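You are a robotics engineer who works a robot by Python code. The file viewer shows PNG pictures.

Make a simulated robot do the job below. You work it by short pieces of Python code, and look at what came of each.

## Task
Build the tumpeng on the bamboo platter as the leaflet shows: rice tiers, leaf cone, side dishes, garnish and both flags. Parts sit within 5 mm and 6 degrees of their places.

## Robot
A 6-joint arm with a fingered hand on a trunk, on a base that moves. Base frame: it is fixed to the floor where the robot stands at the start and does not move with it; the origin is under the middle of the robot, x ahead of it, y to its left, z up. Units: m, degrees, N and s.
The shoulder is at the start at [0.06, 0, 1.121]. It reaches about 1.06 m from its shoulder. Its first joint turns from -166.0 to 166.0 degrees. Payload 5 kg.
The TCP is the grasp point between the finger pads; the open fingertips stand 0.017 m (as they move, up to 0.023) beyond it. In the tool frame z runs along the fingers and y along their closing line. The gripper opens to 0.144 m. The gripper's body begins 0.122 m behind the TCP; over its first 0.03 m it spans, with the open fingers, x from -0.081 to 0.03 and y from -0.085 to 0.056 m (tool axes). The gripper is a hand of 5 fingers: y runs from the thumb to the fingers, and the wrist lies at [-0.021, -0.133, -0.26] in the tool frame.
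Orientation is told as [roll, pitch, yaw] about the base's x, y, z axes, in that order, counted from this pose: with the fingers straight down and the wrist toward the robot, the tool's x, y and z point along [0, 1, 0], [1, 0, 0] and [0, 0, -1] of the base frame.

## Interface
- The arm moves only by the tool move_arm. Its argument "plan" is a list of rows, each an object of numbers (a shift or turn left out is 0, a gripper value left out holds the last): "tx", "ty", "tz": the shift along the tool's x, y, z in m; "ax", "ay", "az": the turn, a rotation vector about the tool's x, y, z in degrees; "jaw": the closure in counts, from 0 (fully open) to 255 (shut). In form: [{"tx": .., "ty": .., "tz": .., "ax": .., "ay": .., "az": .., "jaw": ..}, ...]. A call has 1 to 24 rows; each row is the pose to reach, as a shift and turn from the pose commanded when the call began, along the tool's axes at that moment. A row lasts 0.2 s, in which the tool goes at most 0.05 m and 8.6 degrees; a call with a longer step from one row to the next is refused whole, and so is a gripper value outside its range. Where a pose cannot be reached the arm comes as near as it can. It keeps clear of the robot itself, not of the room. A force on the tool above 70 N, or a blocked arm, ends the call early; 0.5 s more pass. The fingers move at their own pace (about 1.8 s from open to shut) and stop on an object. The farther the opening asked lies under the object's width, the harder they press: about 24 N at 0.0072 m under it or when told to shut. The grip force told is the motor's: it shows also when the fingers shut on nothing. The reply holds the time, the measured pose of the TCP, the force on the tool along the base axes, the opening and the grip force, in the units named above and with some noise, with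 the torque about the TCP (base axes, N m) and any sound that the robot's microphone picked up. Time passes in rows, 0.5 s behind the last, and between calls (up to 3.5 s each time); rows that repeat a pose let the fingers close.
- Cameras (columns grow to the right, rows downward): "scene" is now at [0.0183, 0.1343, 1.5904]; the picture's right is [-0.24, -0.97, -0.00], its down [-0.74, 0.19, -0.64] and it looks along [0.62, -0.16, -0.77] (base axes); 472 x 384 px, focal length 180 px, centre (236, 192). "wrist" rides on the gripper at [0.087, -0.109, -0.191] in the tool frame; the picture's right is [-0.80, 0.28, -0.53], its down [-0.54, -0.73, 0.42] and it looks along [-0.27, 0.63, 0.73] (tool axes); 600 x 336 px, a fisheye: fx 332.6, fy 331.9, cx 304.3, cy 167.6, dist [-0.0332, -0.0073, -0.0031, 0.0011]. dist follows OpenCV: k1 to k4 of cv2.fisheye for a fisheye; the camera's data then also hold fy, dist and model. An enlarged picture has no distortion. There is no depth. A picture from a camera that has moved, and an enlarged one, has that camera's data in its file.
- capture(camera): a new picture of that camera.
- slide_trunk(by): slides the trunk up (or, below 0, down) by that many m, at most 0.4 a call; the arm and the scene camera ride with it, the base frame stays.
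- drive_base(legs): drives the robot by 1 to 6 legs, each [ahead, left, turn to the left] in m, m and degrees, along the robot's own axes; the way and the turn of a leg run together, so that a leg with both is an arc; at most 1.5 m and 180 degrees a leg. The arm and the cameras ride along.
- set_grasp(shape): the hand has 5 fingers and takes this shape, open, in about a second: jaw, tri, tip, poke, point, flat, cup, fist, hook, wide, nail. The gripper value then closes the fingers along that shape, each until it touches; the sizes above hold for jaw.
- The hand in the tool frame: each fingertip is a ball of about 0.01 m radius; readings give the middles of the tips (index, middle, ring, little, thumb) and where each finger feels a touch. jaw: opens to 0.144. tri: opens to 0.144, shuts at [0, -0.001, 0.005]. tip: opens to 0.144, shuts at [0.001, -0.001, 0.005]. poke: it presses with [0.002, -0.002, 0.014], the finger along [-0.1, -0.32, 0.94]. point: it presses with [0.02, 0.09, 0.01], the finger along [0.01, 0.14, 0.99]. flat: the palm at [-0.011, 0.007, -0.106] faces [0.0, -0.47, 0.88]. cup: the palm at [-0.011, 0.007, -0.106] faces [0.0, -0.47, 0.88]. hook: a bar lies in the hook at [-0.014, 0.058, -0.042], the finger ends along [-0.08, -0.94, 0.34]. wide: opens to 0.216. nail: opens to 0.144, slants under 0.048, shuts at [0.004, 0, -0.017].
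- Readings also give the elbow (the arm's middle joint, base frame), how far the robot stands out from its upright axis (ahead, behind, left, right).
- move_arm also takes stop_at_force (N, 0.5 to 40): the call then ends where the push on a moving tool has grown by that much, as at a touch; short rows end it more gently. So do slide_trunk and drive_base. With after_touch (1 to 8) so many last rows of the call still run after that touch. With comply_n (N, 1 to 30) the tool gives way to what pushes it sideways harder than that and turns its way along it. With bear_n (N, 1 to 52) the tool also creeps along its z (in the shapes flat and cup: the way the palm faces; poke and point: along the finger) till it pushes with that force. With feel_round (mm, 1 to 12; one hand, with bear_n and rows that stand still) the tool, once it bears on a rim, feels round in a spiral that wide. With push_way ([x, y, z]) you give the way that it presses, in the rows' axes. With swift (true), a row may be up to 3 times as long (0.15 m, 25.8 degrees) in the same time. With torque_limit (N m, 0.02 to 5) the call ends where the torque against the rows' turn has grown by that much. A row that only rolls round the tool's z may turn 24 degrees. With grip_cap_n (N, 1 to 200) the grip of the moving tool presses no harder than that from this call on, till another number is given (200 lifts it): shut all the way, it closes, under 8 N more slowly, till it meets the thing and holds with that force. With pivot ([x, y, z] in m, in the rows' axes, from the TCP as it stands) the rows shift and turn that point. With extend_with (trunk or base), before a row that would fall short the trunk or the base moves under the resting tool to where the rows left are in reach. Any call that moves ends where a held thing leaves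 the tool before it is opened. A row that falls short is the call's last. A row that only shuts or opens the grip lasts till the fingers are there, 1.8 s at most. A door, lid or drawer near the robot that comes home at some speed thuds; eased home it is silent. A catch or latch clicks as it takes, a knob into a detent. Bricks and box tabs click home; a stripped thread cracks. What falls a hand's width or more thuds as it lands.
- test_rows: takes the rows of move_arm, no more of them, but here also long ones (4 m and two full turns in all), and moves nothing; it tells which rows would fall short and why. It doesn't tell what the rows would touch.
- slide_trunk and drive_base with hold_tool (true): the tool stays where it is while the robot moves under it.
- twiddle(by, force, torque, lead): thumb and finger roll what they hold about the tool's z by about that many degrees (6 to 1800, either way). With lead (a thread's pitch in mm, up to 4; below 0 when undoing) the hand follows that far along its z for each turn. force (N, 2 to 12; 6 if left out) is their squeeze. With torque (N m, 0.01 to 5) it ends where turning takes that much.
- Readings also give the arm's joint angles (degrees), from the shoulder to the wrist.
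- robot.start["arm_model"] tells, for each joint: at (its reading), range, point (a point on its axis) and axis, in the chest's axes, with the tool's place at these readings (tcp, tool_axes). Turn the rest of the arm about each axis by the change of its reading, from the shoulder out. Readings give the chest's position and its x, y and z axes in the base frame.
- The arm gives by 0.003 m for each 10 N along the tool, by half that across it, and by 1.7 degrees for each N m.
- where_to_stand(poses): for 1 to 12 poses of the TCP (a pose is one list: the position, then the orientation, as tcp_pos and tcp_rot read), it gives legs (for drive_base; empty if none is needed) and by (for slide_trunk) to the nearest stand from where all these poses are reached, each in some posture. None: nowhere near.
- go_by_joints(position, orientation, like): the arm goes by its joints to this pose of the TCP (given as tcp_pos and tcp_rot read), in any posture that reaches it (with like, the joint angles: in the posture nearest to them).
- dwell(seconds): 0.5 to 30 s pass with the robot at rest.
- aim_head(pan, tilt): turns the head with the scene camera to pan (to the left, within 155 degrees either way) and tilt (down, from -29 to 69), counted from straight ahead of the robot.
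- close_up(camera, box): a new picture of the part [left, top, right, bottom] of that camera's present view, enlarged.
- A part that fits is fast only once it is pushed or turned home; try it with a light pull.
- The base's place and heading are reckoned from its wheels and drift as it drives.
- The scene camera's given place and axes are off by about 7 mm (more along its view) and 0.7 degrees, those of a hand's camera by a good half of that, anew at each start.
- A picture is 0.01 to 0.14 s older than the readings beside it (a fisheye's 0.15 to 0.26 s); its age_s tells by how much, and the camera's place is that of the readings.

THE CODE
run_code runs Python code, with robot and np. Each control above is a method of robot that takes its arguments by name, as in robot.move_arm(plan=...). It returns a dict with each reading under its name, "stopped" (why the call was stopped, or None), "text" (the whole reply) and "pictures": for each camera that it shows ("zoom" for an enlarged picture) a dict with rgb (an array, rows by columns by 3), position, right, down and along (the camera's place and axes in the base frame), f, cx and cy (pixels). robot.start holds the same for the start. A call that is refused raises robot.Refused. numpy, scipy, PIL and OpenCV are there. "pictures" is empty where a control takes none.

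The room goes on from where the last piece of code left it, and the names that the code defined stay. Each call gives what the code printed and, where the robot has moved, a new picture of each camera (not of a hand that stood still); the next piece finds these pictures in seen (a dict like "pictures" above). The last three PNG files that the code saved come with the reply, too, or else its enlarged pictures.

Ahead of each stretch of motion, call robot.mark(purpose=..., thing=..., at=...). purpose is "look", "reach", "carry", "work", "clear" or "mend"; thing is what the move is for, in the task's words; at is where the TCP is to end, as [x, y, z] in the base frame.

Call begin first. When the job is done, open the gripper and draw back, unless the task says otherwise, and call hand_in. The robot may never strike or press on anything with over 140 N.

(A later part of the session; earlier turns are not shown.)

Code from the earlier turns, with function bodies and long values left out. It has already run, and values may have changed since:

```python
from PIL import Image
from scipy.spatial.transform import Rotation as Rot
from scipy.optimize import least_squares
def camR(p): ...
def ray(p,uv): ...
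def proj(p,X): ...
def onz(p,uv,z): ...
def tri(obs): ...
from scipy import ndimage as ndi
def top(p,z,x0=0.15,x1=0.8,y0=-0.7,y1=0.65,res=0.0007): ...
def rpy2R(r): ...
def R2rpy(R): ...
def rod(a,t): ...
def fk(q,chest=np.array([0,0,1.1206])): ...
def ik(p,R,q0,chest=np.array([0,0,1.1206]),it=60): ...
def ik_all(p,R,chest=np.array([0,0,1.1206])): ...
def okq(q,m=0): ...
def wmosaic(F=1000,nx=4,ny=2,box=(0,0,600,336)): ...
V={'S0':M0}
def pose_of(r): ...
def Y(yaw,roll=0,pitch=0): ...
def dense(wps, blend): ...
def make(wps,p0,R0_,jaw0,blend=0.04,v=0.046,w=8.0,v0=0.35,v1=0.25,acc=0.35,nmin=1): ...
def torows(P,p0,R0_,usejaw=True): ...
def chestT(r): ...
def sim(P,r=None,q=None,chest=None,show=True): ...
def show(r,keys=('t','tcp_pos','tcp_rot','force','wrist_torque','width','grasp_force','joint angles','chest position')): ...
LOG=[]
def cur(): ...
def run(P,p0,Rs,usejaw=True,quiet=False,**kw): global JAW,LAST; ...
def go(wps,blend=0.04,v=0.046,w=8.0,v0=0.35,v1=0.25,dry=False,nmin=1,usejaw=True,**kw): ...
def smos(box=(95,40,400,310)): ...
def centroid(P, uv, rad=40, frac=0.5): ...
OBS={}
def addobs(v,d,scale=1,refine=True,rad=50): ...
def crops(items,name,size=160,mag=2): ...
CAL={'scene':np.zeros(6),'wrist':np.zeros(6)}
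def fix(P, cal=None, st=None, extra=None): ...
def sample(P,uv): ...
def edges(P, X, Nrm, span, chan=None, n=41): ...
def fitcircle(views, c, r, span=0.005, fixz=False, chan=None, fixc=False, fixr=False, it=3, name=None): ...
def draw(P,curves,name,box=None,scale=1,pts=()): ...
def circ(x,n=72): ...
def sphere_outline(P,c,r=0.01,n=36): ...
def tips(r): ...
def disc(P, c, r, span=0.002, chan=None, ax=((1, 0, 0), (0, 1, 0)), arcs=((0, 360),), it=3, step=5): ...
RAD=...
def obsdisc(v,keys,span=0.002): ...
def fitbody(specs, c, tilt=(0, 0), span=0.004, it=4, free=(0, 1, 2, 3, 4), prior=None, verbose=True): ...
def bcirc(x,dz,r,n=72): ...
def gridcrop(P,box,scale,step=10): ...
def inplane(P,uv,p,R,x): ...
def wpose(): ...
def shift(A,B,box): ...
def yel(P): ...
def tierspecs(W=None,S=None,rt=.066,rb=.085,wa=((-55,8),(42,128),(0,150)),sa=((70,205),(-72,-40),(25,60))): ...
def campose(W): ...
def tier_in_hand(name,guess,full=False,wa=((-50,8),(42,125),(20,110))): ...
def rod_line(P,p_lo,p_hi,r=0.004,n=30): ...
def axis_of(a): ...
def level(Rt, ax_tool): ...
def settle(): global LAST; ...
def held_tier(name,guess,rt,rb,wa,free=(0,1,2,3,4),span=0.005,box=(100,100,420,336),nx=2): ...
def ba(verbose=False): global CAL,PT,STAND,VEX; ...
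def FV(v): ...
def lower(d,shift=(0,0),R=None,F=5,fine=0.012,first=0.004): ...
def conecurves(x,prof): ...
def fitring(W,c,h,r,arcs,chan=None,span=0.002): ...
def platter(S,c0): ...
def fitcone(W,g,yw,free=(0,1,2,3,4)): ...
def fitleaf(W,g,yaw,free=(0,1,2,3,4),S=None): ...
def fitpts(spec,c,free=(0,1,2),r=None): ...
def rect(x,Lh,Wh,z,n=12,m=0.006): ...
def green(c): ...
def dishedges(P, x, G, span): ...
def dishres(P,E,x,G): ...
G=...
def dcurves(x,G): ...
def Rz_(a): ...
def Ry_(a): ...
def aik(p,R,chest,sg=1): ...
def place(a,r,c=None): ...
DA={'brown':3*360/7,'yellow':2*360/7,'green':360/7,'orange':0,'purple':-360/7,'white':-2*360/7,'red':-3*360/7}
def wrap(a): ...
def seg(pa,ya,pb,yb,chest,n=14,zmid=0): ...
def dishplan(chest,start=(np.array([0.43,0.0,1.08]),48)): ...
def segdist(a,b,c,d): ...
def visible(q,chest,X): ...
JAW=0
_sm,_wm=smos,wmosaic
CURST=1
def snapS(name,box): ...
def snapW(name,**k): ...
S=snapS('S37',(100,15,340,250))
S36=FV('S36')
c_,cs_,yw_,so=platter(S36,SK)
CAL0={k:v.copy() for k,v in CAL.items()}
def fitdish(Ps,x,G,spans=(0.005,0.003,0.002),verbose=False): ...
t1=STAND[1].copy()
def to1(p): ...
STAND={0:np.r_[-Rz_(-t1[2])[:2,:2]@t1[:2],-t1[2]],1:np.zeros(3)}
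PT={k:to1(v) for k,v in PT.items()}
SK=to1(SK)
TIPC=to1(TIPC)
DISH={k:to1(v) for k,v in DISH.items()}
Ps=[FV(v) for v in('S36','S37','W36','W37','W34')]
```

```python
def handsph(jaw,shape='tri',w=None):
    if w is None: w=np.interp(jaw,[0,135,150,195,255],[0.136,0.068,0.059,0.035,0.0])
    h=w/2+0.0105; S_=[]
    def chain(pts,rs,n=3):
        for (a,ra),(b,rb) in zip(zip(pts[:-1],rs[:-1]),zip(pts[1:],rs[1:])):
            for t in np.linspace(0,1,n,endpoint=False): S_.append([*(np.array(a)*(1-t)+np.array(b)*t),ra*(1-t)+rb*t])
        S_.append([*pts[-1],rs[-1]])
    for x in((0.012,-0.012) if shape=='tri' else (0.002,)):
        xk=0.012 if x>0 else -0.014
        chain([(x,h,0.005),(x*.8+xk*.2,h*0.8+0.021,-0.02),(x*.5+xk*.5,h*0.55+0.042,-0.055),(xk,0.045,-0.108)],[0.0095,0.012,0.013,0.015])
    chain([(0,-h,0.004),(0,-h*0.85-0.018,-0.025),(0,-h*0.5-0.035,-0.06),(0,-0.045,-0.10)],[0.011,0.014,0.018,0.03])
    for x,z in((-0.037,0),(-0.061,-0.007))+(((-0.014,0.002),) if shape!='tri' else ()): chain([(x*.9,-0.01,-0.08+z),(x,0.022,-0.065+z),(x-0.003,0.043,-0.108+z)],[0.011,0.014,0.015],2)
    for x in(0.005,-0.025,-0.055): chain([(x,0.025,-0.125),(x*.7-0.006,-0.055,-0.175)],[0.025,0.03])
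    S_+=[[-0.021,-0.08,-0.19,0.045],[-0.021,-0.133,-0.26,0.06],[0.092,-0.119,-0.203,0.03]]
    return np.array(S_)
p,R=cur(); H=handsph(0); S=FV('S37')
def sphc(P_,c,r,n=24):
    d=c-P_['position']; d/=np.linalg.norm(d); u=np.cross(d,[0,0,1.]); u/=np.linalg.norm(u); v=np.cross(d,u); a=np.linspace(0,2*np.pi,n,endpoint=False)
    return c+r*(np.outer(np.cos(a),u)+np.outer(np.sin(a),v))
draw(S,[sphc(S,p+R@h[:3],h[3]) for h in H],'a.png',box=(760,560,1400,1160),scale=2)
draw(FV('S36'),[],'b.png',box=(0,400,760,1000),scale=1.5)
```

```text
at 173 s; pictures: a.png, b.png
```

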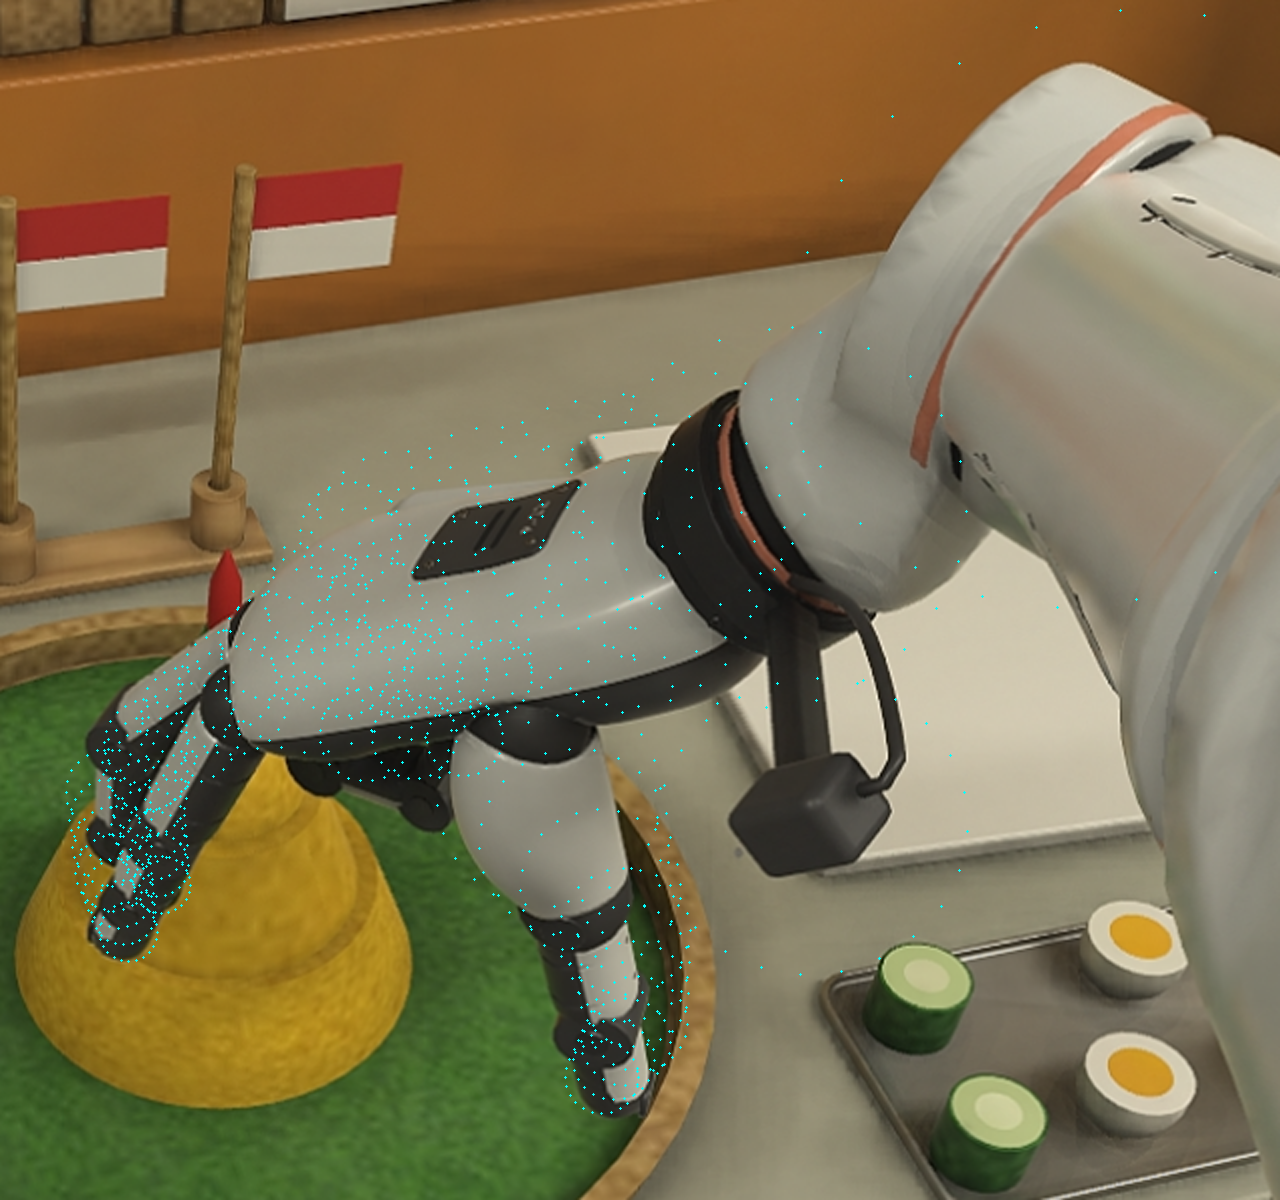

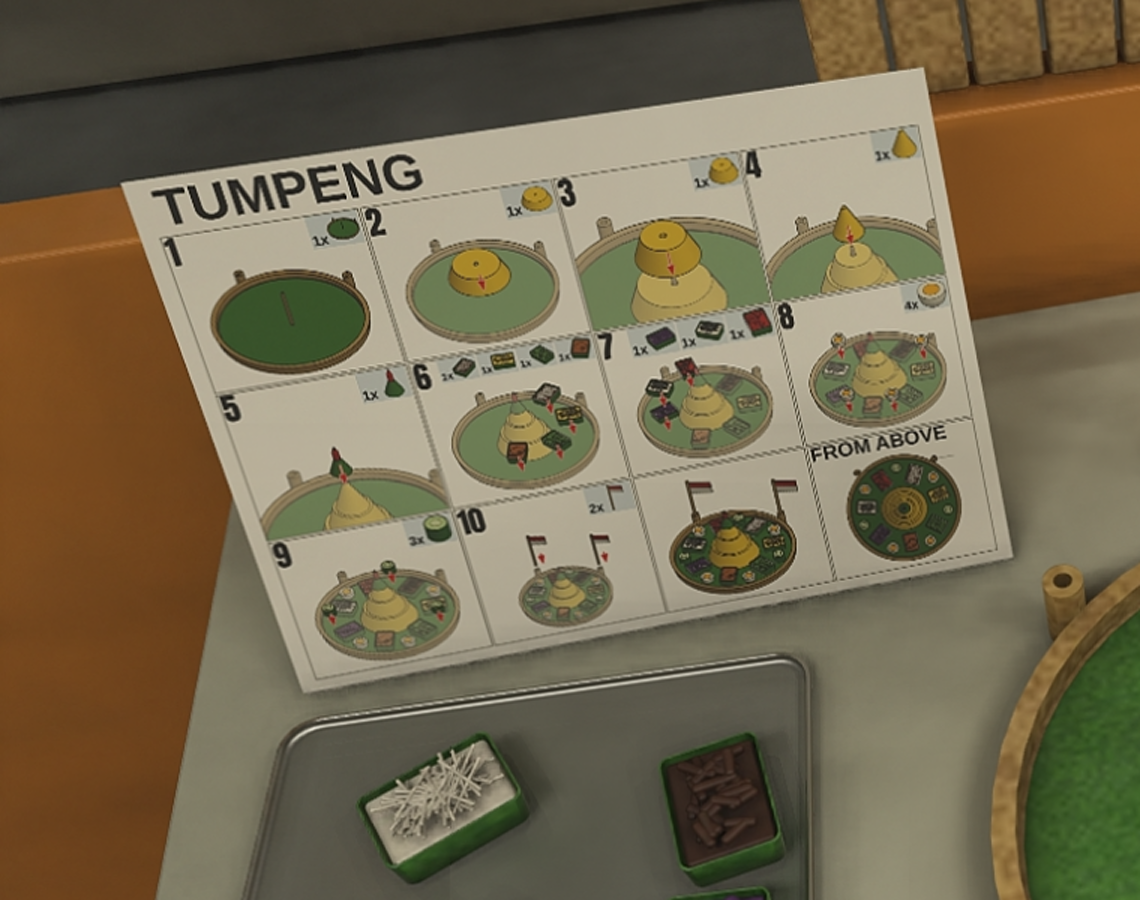

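```python
A_,B_=FV('S36'),FV('S37')
LF=np.array([tri([(A_,np.array(a)/1.5+[0,400]),(B_,np.array(b,float))])[0] for a,b in(((121,183),(60,621)),((923,68),(575,563)),((1014,556),(636,900)),((303,692),(178,972)))]); print(LF)
ims=[]
for z in(0.806,0.812):
    row=[top(FV(k),z,0.40,0.56,0.21,0.31,0.0003) for k in('S36','W34','W37')]; ims+= [i['rgb'] if isinstance(i,dict) else i for i in row]
Image.fromarray(np.hstack(ims)).save('a.png')
```

```text
[[0.8057 0.5305 1.0652]
 [0.8028 0.1127 1.0654]
 [0.6588 0.1131 0.8015]
 [0.6568 0.5315 0.8074]]
at 173 s; pictures: a.png
```

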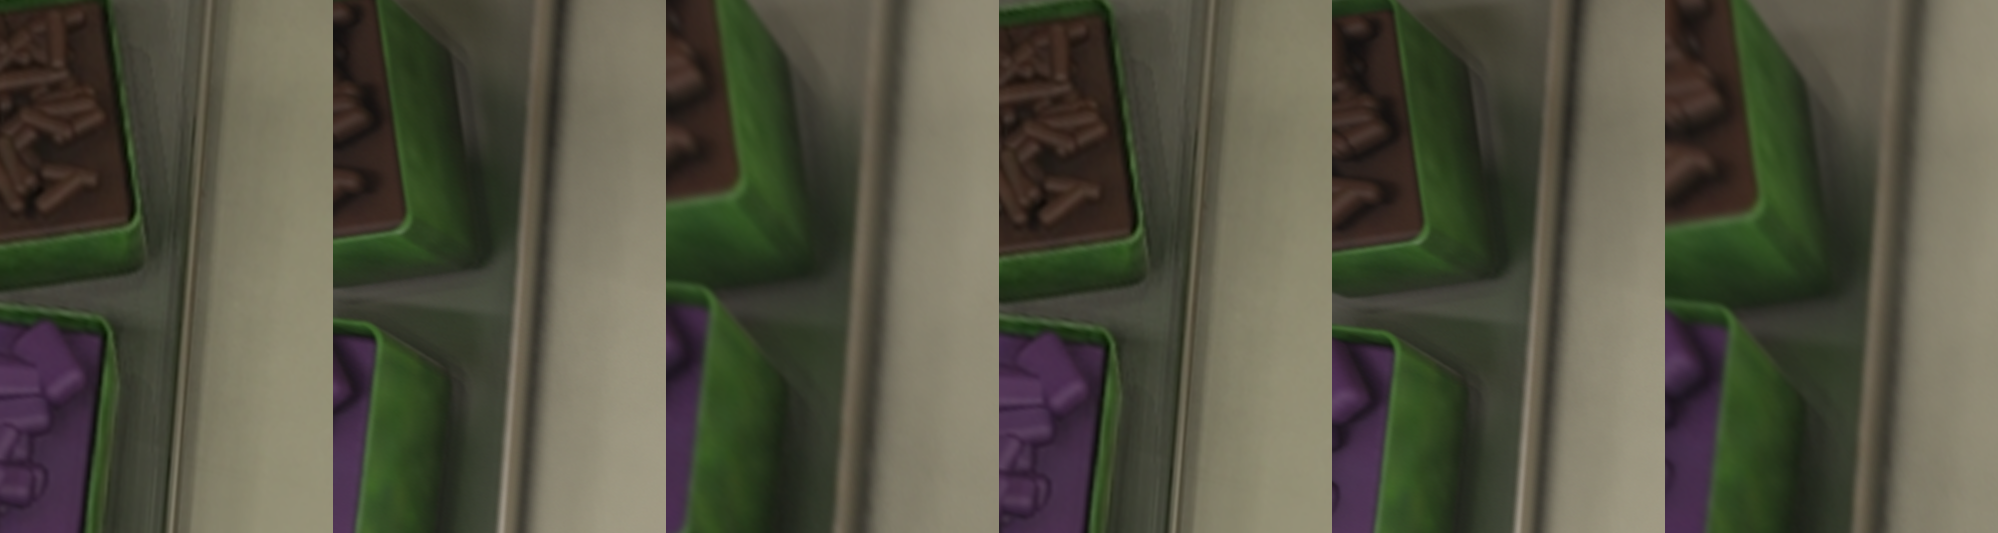

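```python
TP=np.array([(0.085,0.811),(0.066,0.861),(0.057,0.861),(0.041,0.911),(0.034,0.911),(0.0215,0.948),(0.0064,0.986),(0.006,1.015),(0.0,1.025)])
BOXES={k:(v.copy(),0.8295) for k,v in DISH.items()}   # dish name -> ((x,y,yaw), top z)
ROUND={k:(PT[k].copy(),0.021 if k[0]=='e' else 0.019) for k in('e1','e2','e3','e4','c1','c2','c3')}
FLAGS={'fL':to1([0.707,-0.029,1.005]),'fR':to1([0.707,-0.139,1.005])}
SOCK=[to1([0.5989,0.0906,0.8494]),to1([0.5977,-0.1932,0.8494])]
def dists(X,skip=()):
    o={}; r=np.linalg.norm(X[:,:2]-SK,axis=1); q=np.c_[r,X[:,2]]
    d=np.min([np.linalg.norm(q-(a+np.clip((q-a)@(b-a)/((b-a)@(b-a)),0,1)[:,None]*(b-a)),axis=1) for a,b in zip(TP[:-1],TP[1:])],axis=0)
    o['tower']=np.where((r<np.interp(X[:,2],TP[:,1]+np.arange(9)*1e-9,TP[:,0]))&(X[:,2]<1.025),-d,d)
    def out2(h,v): return np.where((h<0)&(v<0),np.maximum(h,v),np.hypot(np.maximum(h,0),np.maximum(v,0)))
    o['rim']=out2(np.abs(r-0.203)-0.006,X[:,2]-0.8277)
    for i,s in enumerate(SOCK): o['sock%d'%i]=out2(np.linalg.norm(X[:,:2]-s[:2],axis=1)-0.012,X[:,2]-s[2])
    for k,(x,zt) in BOXES.items():
        u=np.abs((X[:,:2]-x[:2])@Rz_(np.radians(x[2]))[:2,:2])
        o[k]=np.minimum(out2(out2(u[:,0]-0.025,u[:,1]-0.035),X[:,2]-zt),out2(out2(u[:,0]-0.021,u[:,1]-0.031),X[:,2]-zt-0.010))
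    for k,(c,rr) in ROUND.items(): o[k]=out2(np.linalg.norm(X[:,:2]-c[:2],axis=1)-rr,X[:,2]-c[2])
    for k,c in FLAGS.items():
        o[k]=np.minimum(out2(np.linalg.norm(X[:,:2]-c[:2],axis=1)-0.004,X[:,2]-c[2]),out2(out2(np.abs(X[:,0]-c[0]),np.abs(X[:,1]-c[1]+0.038)-0.038),np.abs(X[:,2]-c[2]+0.023)-0.02))
    u=np.array([0.146,0,0.262]); Lh=np.linalg.norm(u); u/=Lh; Z=X-[0.657,0,0.803]
    o['leaflet']=out2(out2(np.abs(X[:,1]-0.322)-0.21,Z@u-Lh),-(Z@np.array([u[2],0,-u[0]])))
    return {k:v for k,v in o.items() if k not in skip}
def clear(P,start=None,shape='tri',w=None,held=None,skip=(),show=True,lim=0.03):
    st=start or (*cur(),JAW); best={}
    for i,(a,b) in enumerate(zip([st]+P[:-1],P)):
        rv=Rot.from_matrix(b[1]@a[1].T).as_rotvec()
        for t in(0.25,0.5,0.75,1):
            p=a[0]+(b[0]-a[0])*t; R=Rot.from_rotvec(rv*t).as_matrix()@a[1]; H=handsph(a[2]+(b[2]-a[2])*t,shape,w)
            if held is not None: H=np.vstack([H,held])
            for k,d in dists(p+H[:,:3]@R.T,skip).items():
                d=d-H[:,3]; j=d.argmin()
                if d[j]<best.get(k,(lim,))[0]: best[k]=(d[j],i,H[j,:3].round(3).tolist())
    if show: print('clear:',{k:(round(v[0]*1e3),v[1],v[2]) for k,v in best.items()})
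    return best
def still(P,n=3): return P+[P[-1]]*max(0,min(n,24-len(P)))
x=DISH['brown']; g=np.array([x[0],x[1],0.825]); Rg=Y(x[2]); p0,Rs=cur()
P=still(make([((0.33,0.13,0.985),Y(66),60),(g+[-0.02,-0.015,0.115],Y(94),125),(g+[0,0,0.06],Rg,135),(g+[0,0,0.036],Rg,135)],p0,Rs,JAW,blend=0.06)); sim(P); clear(P,lim=0.06);
```

```text
rows 17 min [ -14.  -15.    0.   61.   14.   67. -122.] max [  28.   49.    0.  128.   23.   86. -106.] step [ 7.  9.  0. 12.  3.  5.  3.] end [ -14.   49.    0.   61.   15.   84. -122.] OK
clear: {'brown': (18, 13, [0.0, -0.045, 0.004]), 'purple': (37, 13, [0.012, 0.045, 0.005]), 'white': (59, 13, [-0.012, 0.049, -0.003])}
at 173 s; pictures: none, as the robot has not moved
```

```python
robot.mark(purpose='reach',thing='brown side dish',at=g.tolist())
r=run(P,p0,Rs); print(r['fingertips'])
W=snapW('W38',nx=4,ny=2,box=(100,0,500,336)); S=snapS('S38',(105,120,300,250))
for P_ in(W,S):
    for k in('brown','purple','orange','white'):
        x,n,m=fitdish([P_],DISH[k],G); print('   ',k,((x-DISH[k])*[1e3,1e3,1]).round(1),n,round(m,2))
cv=sum([dcurves(x,G) for x in DISH.values()],[])
draw(W,cv,'a.png',box=(0,0,2000,2000))
p,R=cur(); draw(S,[sphc(S,p+R@h[:3],h[3]) for h in handsph(135)[[0,10,20]]],'b.png',box=(100,0,800,600),scale=2)
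```

```text
stopped: None | t=177.5 tcp_pos=[0.5108, 0.2944, 0.8627] tcp_rot=[-0.1, 0.0, 98.1] force=[0.6, 0.6, 0.0] wrist_torque=[0.01, 0.01, 0.0] width=0.0679 grasp_force=0.1 joint angles=[-14.0, 48.1, 0.0, 61.8, 15.3, 83.7, -122.1] chest position=[-0.1779, -0.0003, 1.0207]
[[0.0122, 0.044, 0.0062], [-0.0117, 0.0439, 0.0048], [-0.0347, -0.0097, -0.0789], [-0.0514, -0.0119, -0.0877], [-0.0001, -0.0448, 0.0053]]
    brown [ 0.7  0.1 -0.2] 48 0.16
    purple [-1.2 -0.1 -0. ] 36 0.01
    orange [ 0.7 -0.4 -0.1] 41 0.21
    white [ 1.1 -0.1 -0. ] 47 0.87
    brown [ 0.1 -0.5  0.7] 32 0.24
    purple [ 0.3 -0.7  0.1] 29 0.18
    orange [ 2.2 -1.2 -0.1] 48 0.22
    white [ 0.1 -0.  -0.4] 36 0.16
at 177 s; pictures: scene, wrist, a.png, b.png
```

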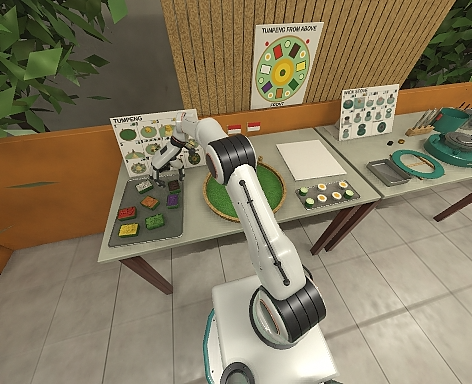

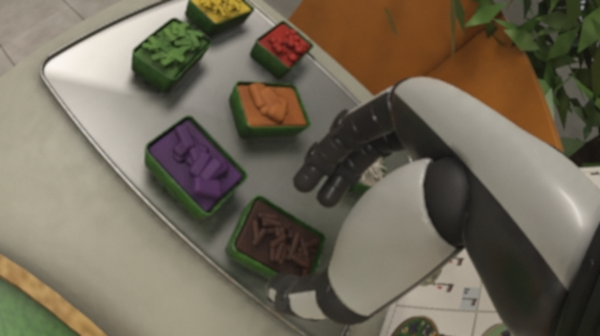

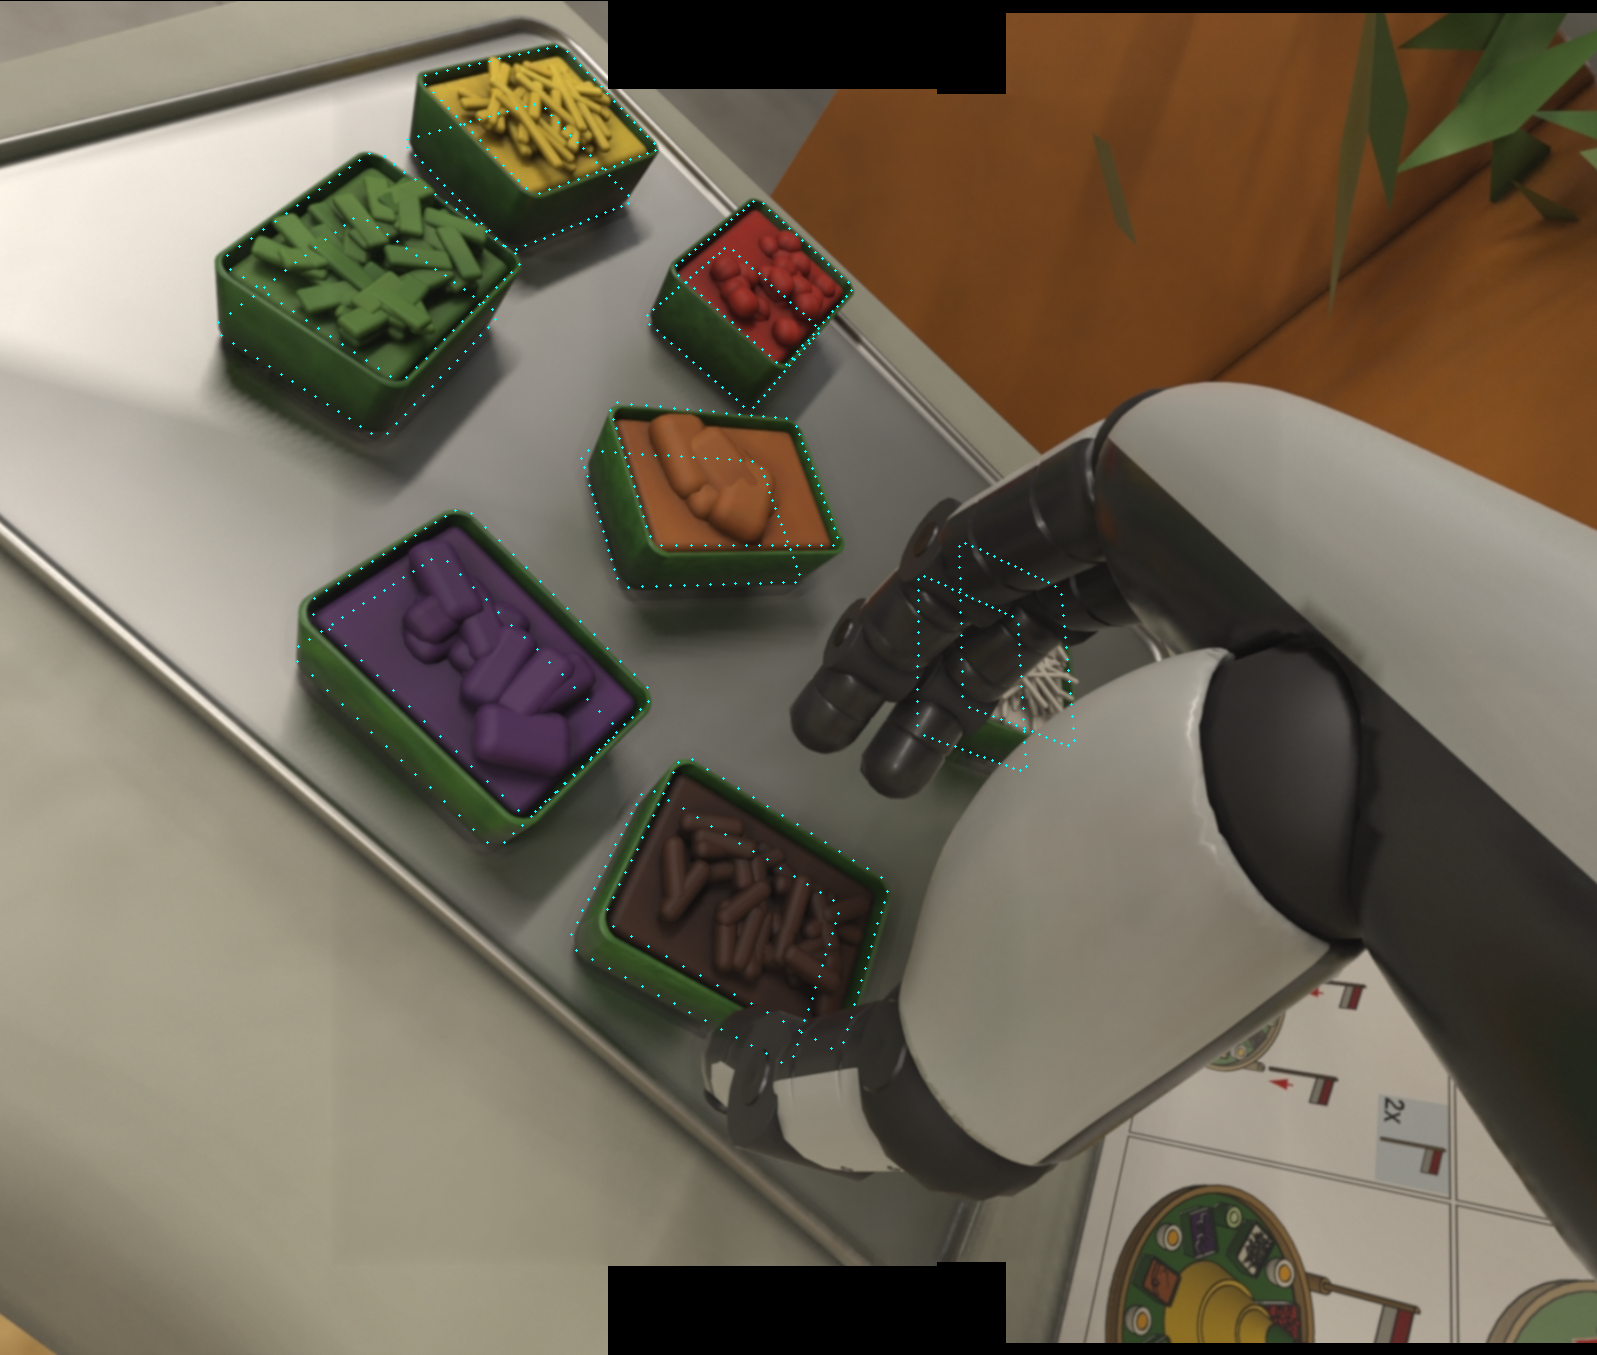

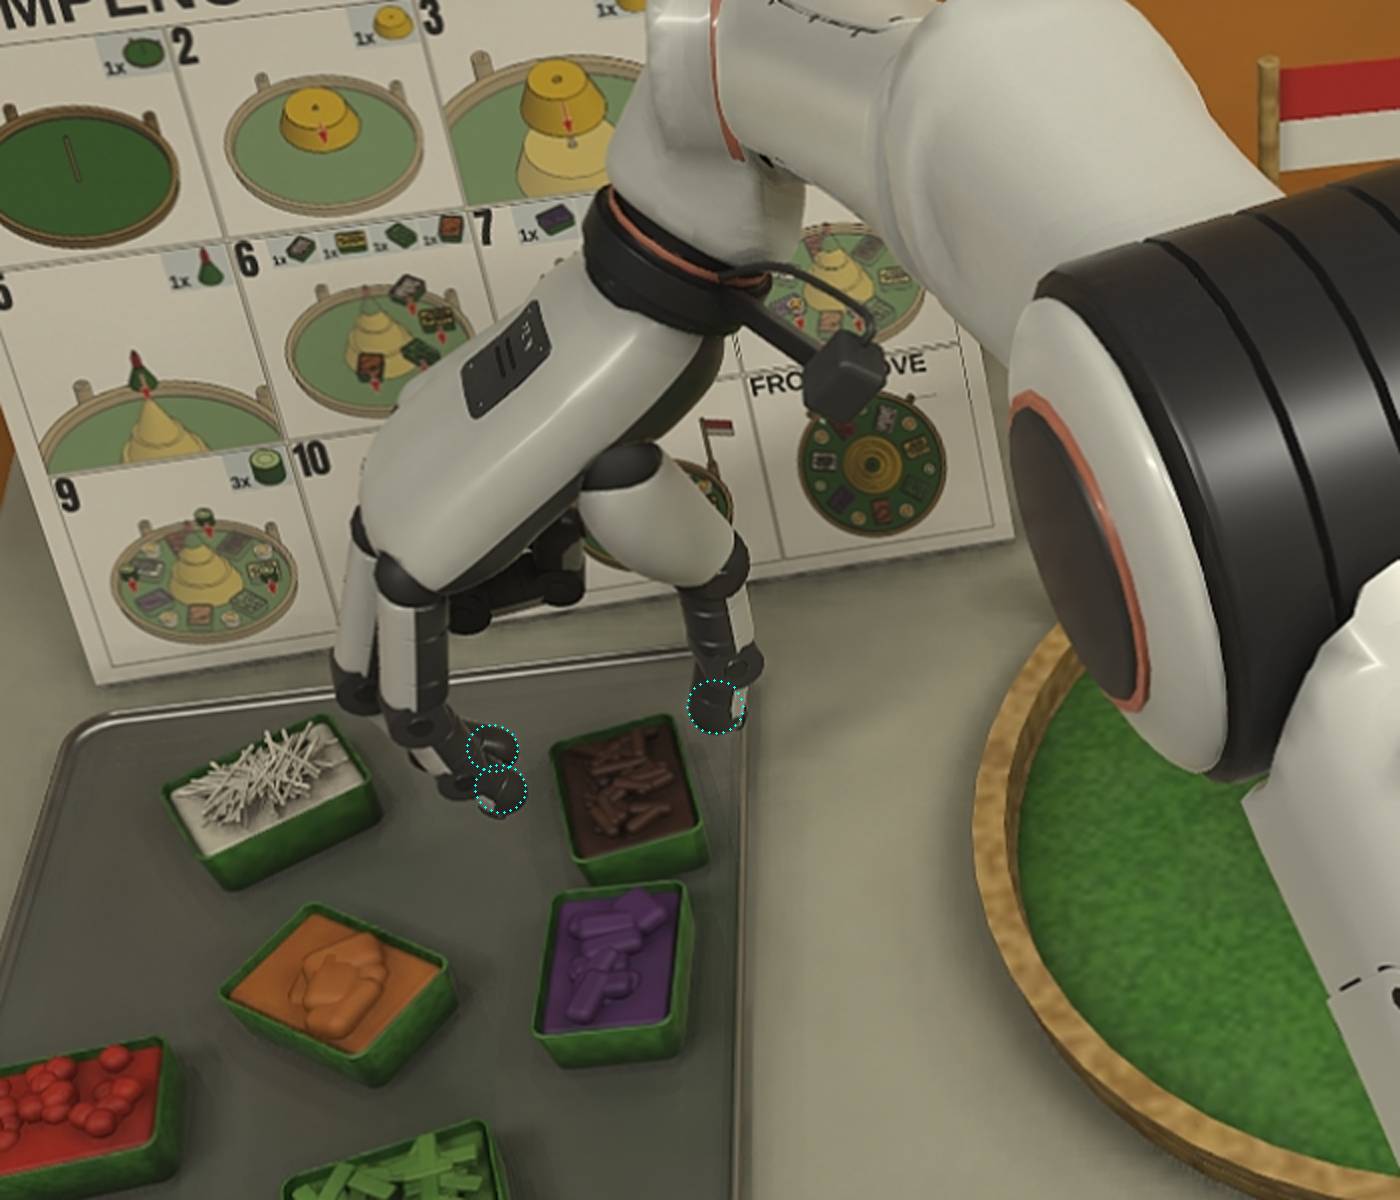

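```python
def onplane(P_,uv,p,R,x):
    d=ray(P_,np.atleast_2d(uv))[0]@R; o=(P_['position']-p)@R; return o+d*(x-o[0])/d[0]
p,R=cur()
for n,u,x_ in(('DIP',(458,783),0.021),('PIP',(420,727),0.022),('MCP',(405,575),0.015),('mPIP',(350,688),-0.008),('tIP',(737,668),0.011),('tMCP',(715,565),0.008)): print(n,onplane(S,np.array(u)/2+[100,0],p,R,x_).round(4))
def grasp(g,Rg,jopen,cap=10,dz=(0.55,0.2,0.04,0)):
    p0,Rs=cur(); d=p0-g
    P=[(g+np.r_[d[:2]*max(0,f-0.3),d[2]*f],Rg,jopen) for f in dz]+[(g,Rg,255),(g,Rg,255)]
    sim(P); r=run(P,p0,Rs,grip_cap_n=cap); print([r['fingertips'][i] for i in(0,1,4)]); return r
g=np.array([0.5115,0.2965,0.825])
r=grasp(g,Rg,135)
```

```text
DIP [ 0.021   0.0567 -0.0124]
PIP [ 0.022   0.0602 -0.0463]
MCP [ 0.015   0.0433 -0.1115]
mPIP [-0.008   0.0824 -0.0479]
tIP [ 0.011  -0.0575 -0.0237]
tMCP [ 0.008  -0.0612 -0.0751]
rows 6 min [ -14.   48.    0.   62.   15.   80. -123.] max [ -14.   50.    0.   63.   18.   84. -122.] step [0. 1. 0. 1. 1. 2. 1.] end [ -14.   50.    0.   63.   18.   80. -123.] OK
stopped: None | t=180.3 tcp_pos=[0.5113, 0.2978, 0.8247] tcp_rot=[0.1, 0.2, 98.1] force=[-0.3, -0.1, 2.8] wrist_torque=[-0.09, -0.03, -0.01] width=0.0463 grasp_force=9.9 joint angles=[-14.2, 50.8, 0.0, 62.6, 17.2, 80.4, -122.9] chest position=[-0.178, -0.0004, 1.0207]
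  > touch: [[0.0118, 0.022, 0.0044], [-0.0127, 0.0215, 0.0052], -, -, [0.0006, -0.0291, 0.0041]]
[[0.0118, 0.0307, 0.0055], [-0.0131, 0.0298, 0.0048], [-0.0004, -0.0393, 0.0045]]
at 180 s; pictures: scene, wrist
```

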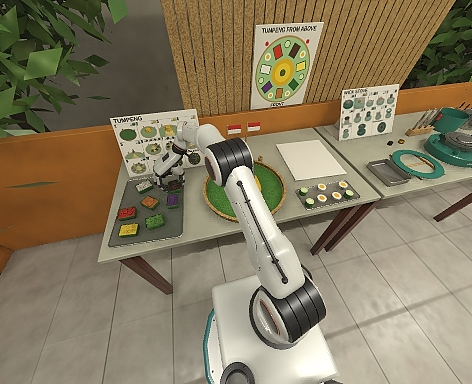

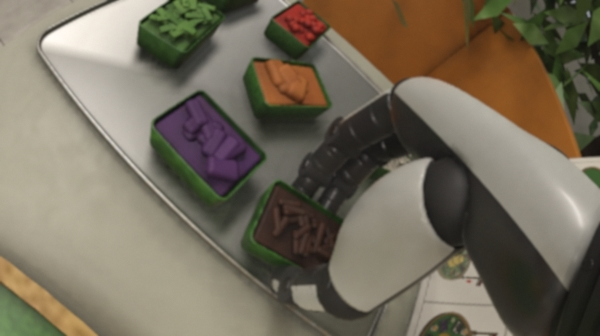

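```python
def inhand(name,k):
    global IH
    W=snapW(name,nx=2,ny=2,box=(200,130,400,336)); p,R=cur()
    g=p+R@[0,-0.0035,0]; x,n,m=fitdish([W],[g[0],g[1],R2rpy(R)[2]],G,spans=(0.004,0.0025,0.0015))
    c=np.array([x[0],x[1],G[2]]); Rd=Rz_(np.radians(x[2])); Rc=camR(W)
    IH=dict(W=W,cam=(Rc.T@(c-W['position']),Rc.T@Rd),tool=(R.T@(c-p),R.T@Rd))
    print('dish',x,n,round(m,2),'in tool',IH['tool'][0].round(4),'dyaw %.1f'%wrap(x[2]-R2rpy(R)[2]))
    draw(W,dcurves(x,G),'a.png',box=(0,0,2000,2000),scale=1.6); return x
x=inhand('W39','brown')
def handsph(jaw,shape='tri',w=None):
    if w is None: w=np.interp(jaw,[0,135,150,195,255],[0.136,0.068,0.059,0.035,0.0])
    h=w/2+0.0105; S_=[]
    def chain(pts,rs,n=3):
        for (a,ra),(b,rb) in zip(zip(pts[:-1],rs[:-1]),zip(pts[1:],rs[1:])):
            for t in np.linspace(0,1,n,endpoint=False): S_.append([*(np.array(a)*(1-t)+np.array(b)*t),ra*(1-t)+rb*t])
        S_.append([*pts[-1],rs[-1]])
    for x in((0.012,-0.012) if shape=='tri' else (0.002,)):
        xk=0.012 if x>0 else -0.014; e=0 if x>0 else 1
        chain([(x,h,0.005),(x*.8+xk*.2,h+0.012+0.005*e-0.2*max(0,h-0.045),-0.012),(x*.5+xk*.5,h*0.7+0.030+0.02*e,-0.046),(xk,0.045+0.01*e,-0.108)],[0.0095,0.0115,0.013,0.015])
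    chain([(0,-h,0.004),(0,-h*0.85-0.02,-0.024),(0,-h*0.5-0.038,-0.07),(0,-0.045,-0.105)],[0.011,0.013,0.017,0.028])
    for x,z in((-0.037,0),(-0.061,-0.007))+(((-0.014,0.002),) if shape!='tri' else ()): chain([(x*.9,-0.01,-0.08+z),(x,0.022,-0.065+z),(x-0.003,0.043,-0.108+z)],[0.011,0.014,0.015],2)
    for x in(0.005,-0.025,-0.055): chain([(x,0.025,-0.125),(x*.7-0.006,-0.055,-0.175)],[0.025,0.03])
    S_+=[[-0.021,-0.08,-0.19,0.045],[-0.021,-0.133,-0.26,0.06],[0.092,-0.119,-0.203,0.03]]
    return np.array(S_)
DH=np.array([[a,b-0.0035,c,0.003] for a in np.linspace(-0.032,0.032,5) for b in(-0.022,0,0.022) for c in(0.0175,-0.003)])
PYAW=-0.3; RD=0.1367; ZF=0.8112
def dishtarget(k,yaw,c=None,h=0.0):
    Rp=Y(yaw+PYAW); ct,Rdt=IH['tool']; dy=wrap(np.degrees(np.arctan2((Rp@Rdt)[1,0],(Rp@Rdt)[0,0]))-(yaw+PYAW)); Rp=Y(yaw+PYAW-dy)
    return np.r_[place(DA[k]+PYAW,RD,c),ZF+0.025+h]-Rp@ct,Rp
tg,Rp=dishtarget('brown',DA['brown']-90,h=0.012); print(tg,R2rpy(Rp))
p0,Rs=cur(); BOXES.pop('brown',None)
for zz in(0.93,1.0,1.06):
    P=still(make([(p0+[0,0,0.07],Rs),((0.55,0.15,zz),Y(88)),((0.565,-0.04,zz),Y(72)),(tg+[0,0,0.07],Rp),(tg,Rp)],p0,Rs,JAW,blend=0.05)); sim(P); clear(P,w=0.05,held=DH,lim=0.05)
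```

```text
dish [ 0.5116  0.2958 98.3495] 48 0.13 in tool [-0.     -0.0021 -0.0049] dyaw 0.2
[ 0.5489 -0.1097  0.8433] [ 0.      0.     63.7358]
rows 18 min [ -14.   43.    0.   60.   11.   80. -124.] max [  21.   51.    0.   69.   18.   92. -121.] step [4. 2. 0. 3. 2. 4. 1.] end [  21.   46.    0.   69.   18.   80. -124.] OK
clear: {'white': (42, 0, [-0.013, 0.067, -0.035]), 'purple': (19, 0, [0.032, 0.018, 0.018]), 'tower': (21, 14, [0.032, -0.004, 0.018]), 'rim': (24, 14, [-0.032, -0.026, 0.018]), 'sock1': (40, 13, [-0.032, -0.026, 0.018])}
rows 19 min [ -14.   42.    0.   52.    6.   80. -124.] max [  21.   51.    0.   69.   18.  101. -121.] step [4. 2. 0. 5. 3. 6. 1.] end [  21.   46.    0.   69.   18.   80. -124.] OK
clear: {'white': (42, 0, [-0.013, 0.067, -0.035]), 'purple': (19, 0, [0.032, 0.018, 0.018]), 'tower': (21, 15, [0.032, -0.004, 0.018]), 'rim': (24, 15, [-0.032, -0.026, 0.018]), 'sock1': (40, 14, [-0.032, -0.026, 0.018])}
rows 21 min [ -14.   41.    0.   42.    1.   80. -124.] max [  21.   51.    0.   69.   18.  112. -120.] step [4. 2. 0. 8. 4. 7. 1.] end [  21.   46.    0.   69.   18.   80. -124.] OK
clear: {'white': (42, 0, [-0.013, 0.067, -0.035]), 'purple': (19, 0, [0.032, 0.018, 0.018]), 'tower': (21, 17, [0.032, -0.004, 0.018]), 'rim': (24, 17, [-0.032, -0.026, 0.018]), 'sock1': (40, 16, [-0.032, -0.026, 0.018])}
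at 180 s; pictures: a.png
```

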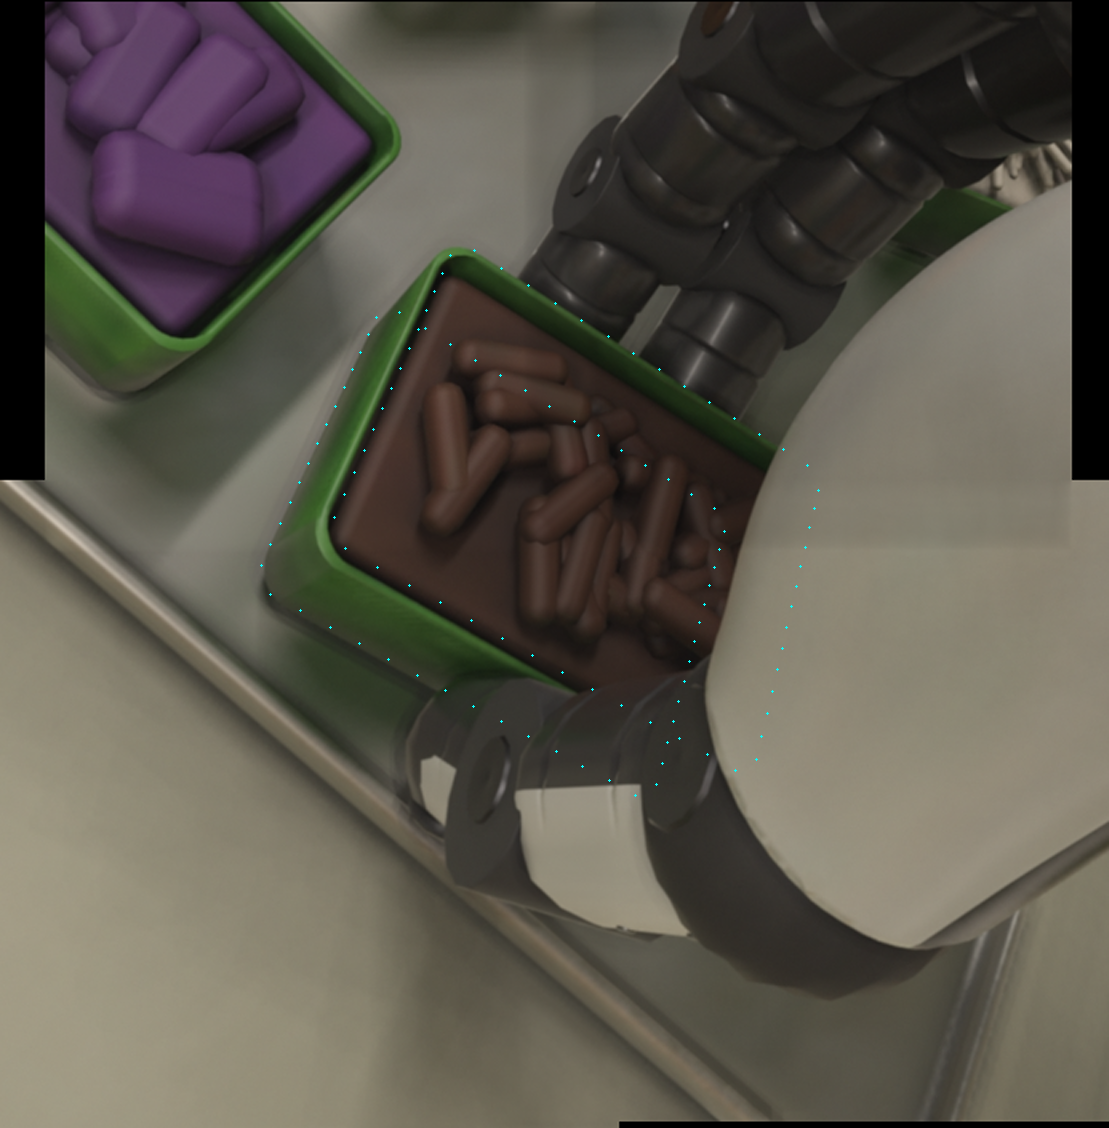

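```python
def rimedges(P,x,G2,span,mask=None):
    L,Wd,zt,t_=G2; out=[]; h,w_=P['rgb'].shape[:2]
    X,N,sd=rect(x,L/2,Wd/2,zt,14,0.007); d=P['position']-X; f=(d*N).sum(1)/d[:,2]; near=f>0.03
    X=X-N*t_*near[:,None]; t=np.linspace(-span,span,41); XX=X[:,None]+N[:,None]*t[None,:,None]; uv=proj(P,XX.reshape(-1,3)).reshape(len(X),41,2)
    ok=(uv.min((1,2))>2)&(uv[...,0].max(1)<w_-2)&(uv[...,1].max(1)<h-2); c=sample(P,uv); ok&=c.sum(-1).min(1)>8
    gr=c[...,1]-0.8*c[...,0]-0.2*c[...,2]
    g=ndi.gaussian_filter1d(np.gradient(gr,axis=1)*np.where(near,1,-1)[:,None],1.0,axis=1); i=np.clip(g.argmax(1),1,39); gm=g.max(1)*(40/(2*span))*1e-3
    a=np.arange(len(X)); ok&=gm>5; ok&=gr.max(1)>18
    if mask is not None: ok&=mask(X,sd)
    return [(int(near[k]),sd[k],ray(P,uv[k,i[k]][None])[0]) for k in np.where(ok)[0]]
def rimres(P,E,x,G2):
    if not E: return np.zeros(0)
    L,Wd,zt,t_=G2; a=np.radians(x[2]); s=np.array([np.cos(a),np.sin(a)]); l=np.array([-s[1],s[0]])
    nr=np.array([e[0] for e in E]); sd=np.array([e[1] for e in E]); d=np.array([e[2] for e in E])
    X=(P['position']+d*((zt-P['position'][2])/d[:,2])[:,None])[:,:2]-x[:2]; N=np.array([s,-s,l,-l])[sd]
    return ((X*N).sum(1)-(np.where(sd<2,Wd,L)/2-t_*nr))*np.sqrt(1/(1+((d[:,:2]*N).sum(1)/d[:,2])**2))
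G2=np.array([0.072,0.052,0.8295,0.0015]); names=list(DISH); vs=['S36','S37','W34','W36','W37','W38']; Ps={v:FV(v) for v in vs}; XD=np.array([DISH[k] for k in names])
for span in(0.004,0.003,0.002):
    E={(v,i):(rimedges(Ps[v],XD[i],G2,span) if not(v=='W38' and names[i]=='white') else []) for v in vs for i in range(7)}
    def res(y):
        X=y[:21].reshape(7,3); off=y[25:].reshape(-1,2)
        return np.concatenate([rimres(Ps[v],E[v,i],X[i]+[*off[j],0],y[21:25]) for j,v in enumerate(vs) for i in range(7)]+[off.ravel()*0.6])
    s=least_squares(res,np.r_[XD.ravel(),G2,np.zeros(2*len(vs))],loss='cauchy',f_scale=0.0003,x_scale=np.r_[[1e-3,1e-3,1]*7,[1e-3]*(4+2*len(vs))]); XD=s.x[:21].reshape(7,3); G2=s.x[21:25]
print(G2,np.median(np.abs(s.fun))*1e3,len(s.fun),s.x[25:].round(4))
for k,x in zip(names,XD): print(k,x,((x-DISH[k])*[1e3,1e3,1]).round(1))
def fitrim(Ps,x,G2,spans=(0.004,0.0025,0.0015),mask=None):
    x=np.array(x,float)
    for span in spans:
        E=[rimedges(P_,x,G2,span,mask) for P_ in Ps]; x0=x.copy()
        s=least_squares(lambda y:np.concatenate([rimres(P_,e,y,G2) for P_,e in zip(Ps,E)]+[(y-x0)*[0.05,0.05,0.00005]]),x,loss='cauchy',f_scale=0.0003,x_scale=[1e-3,1e-3,1]); x=s.x
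    return x,np.bincount([e[1] for ee in E for e in ee],minlength=4),1e3*np.median(np.abs(s.fun))
def rcur(x,G2): return [rect(x,G2[0]/2,G2[1]/2,G2[2],16,0.004)[0]]
W=FV('W39'); x,n,m=fitrim([W],[0.5116,0.2958,98.3],G2); print(x,n,m); p,R=cur(); print(R.T@(np.r_[x[:2],G2[2]]-p))
draw(W,rcur(x,G2)+rcur(XD[names.index('purple')],G2),'a.png',box=(0,0,600,550),scale=2)
draw(Ps['W38'],sum([rcur(x_,G2) for x_ in XD],[]),'b.png',box=(200,20,950,1080),scale=1.3)
```

```text
[0.0741 0.0541 0.8307 0.0017] 0.13358950378116408 1545 [-0.0003  0.0002 -0.0002  0.0002  0.0009  0.0001  0.0003 -0.     -0.0011 -0.0013  0.0018 -0.0004]
white [ 0.5472  0.4407 24.6001] [-1.5 -3.   0.4]
brown [ 0.5093  0.2946 98.1054] [-1.9 -2.  -0. ]
purple [ 0.4174  0.3023 83.2482] [-1.8 -2.1 -0. ]
orange [  0.4333   0.4071 140.2035] [-0.1 -2.2  0.3]
red [0.3942 0.5028 1.1235] [-1.6 -2.1 -0.4]
green [0.321  0.3804 8.4789] [-1.2 -2.4  0. ]
yellow [ 0.304   0.4836 -6.5075] [-1.  -2.1 -0.2]
[ 0.5107  0.2932 98.147 ] [13  8 14  0] 0.09008454096790208
[ 0.0012 -0.0045 -0.006 ]
at 180 s; pictures: a.png, b.png
```

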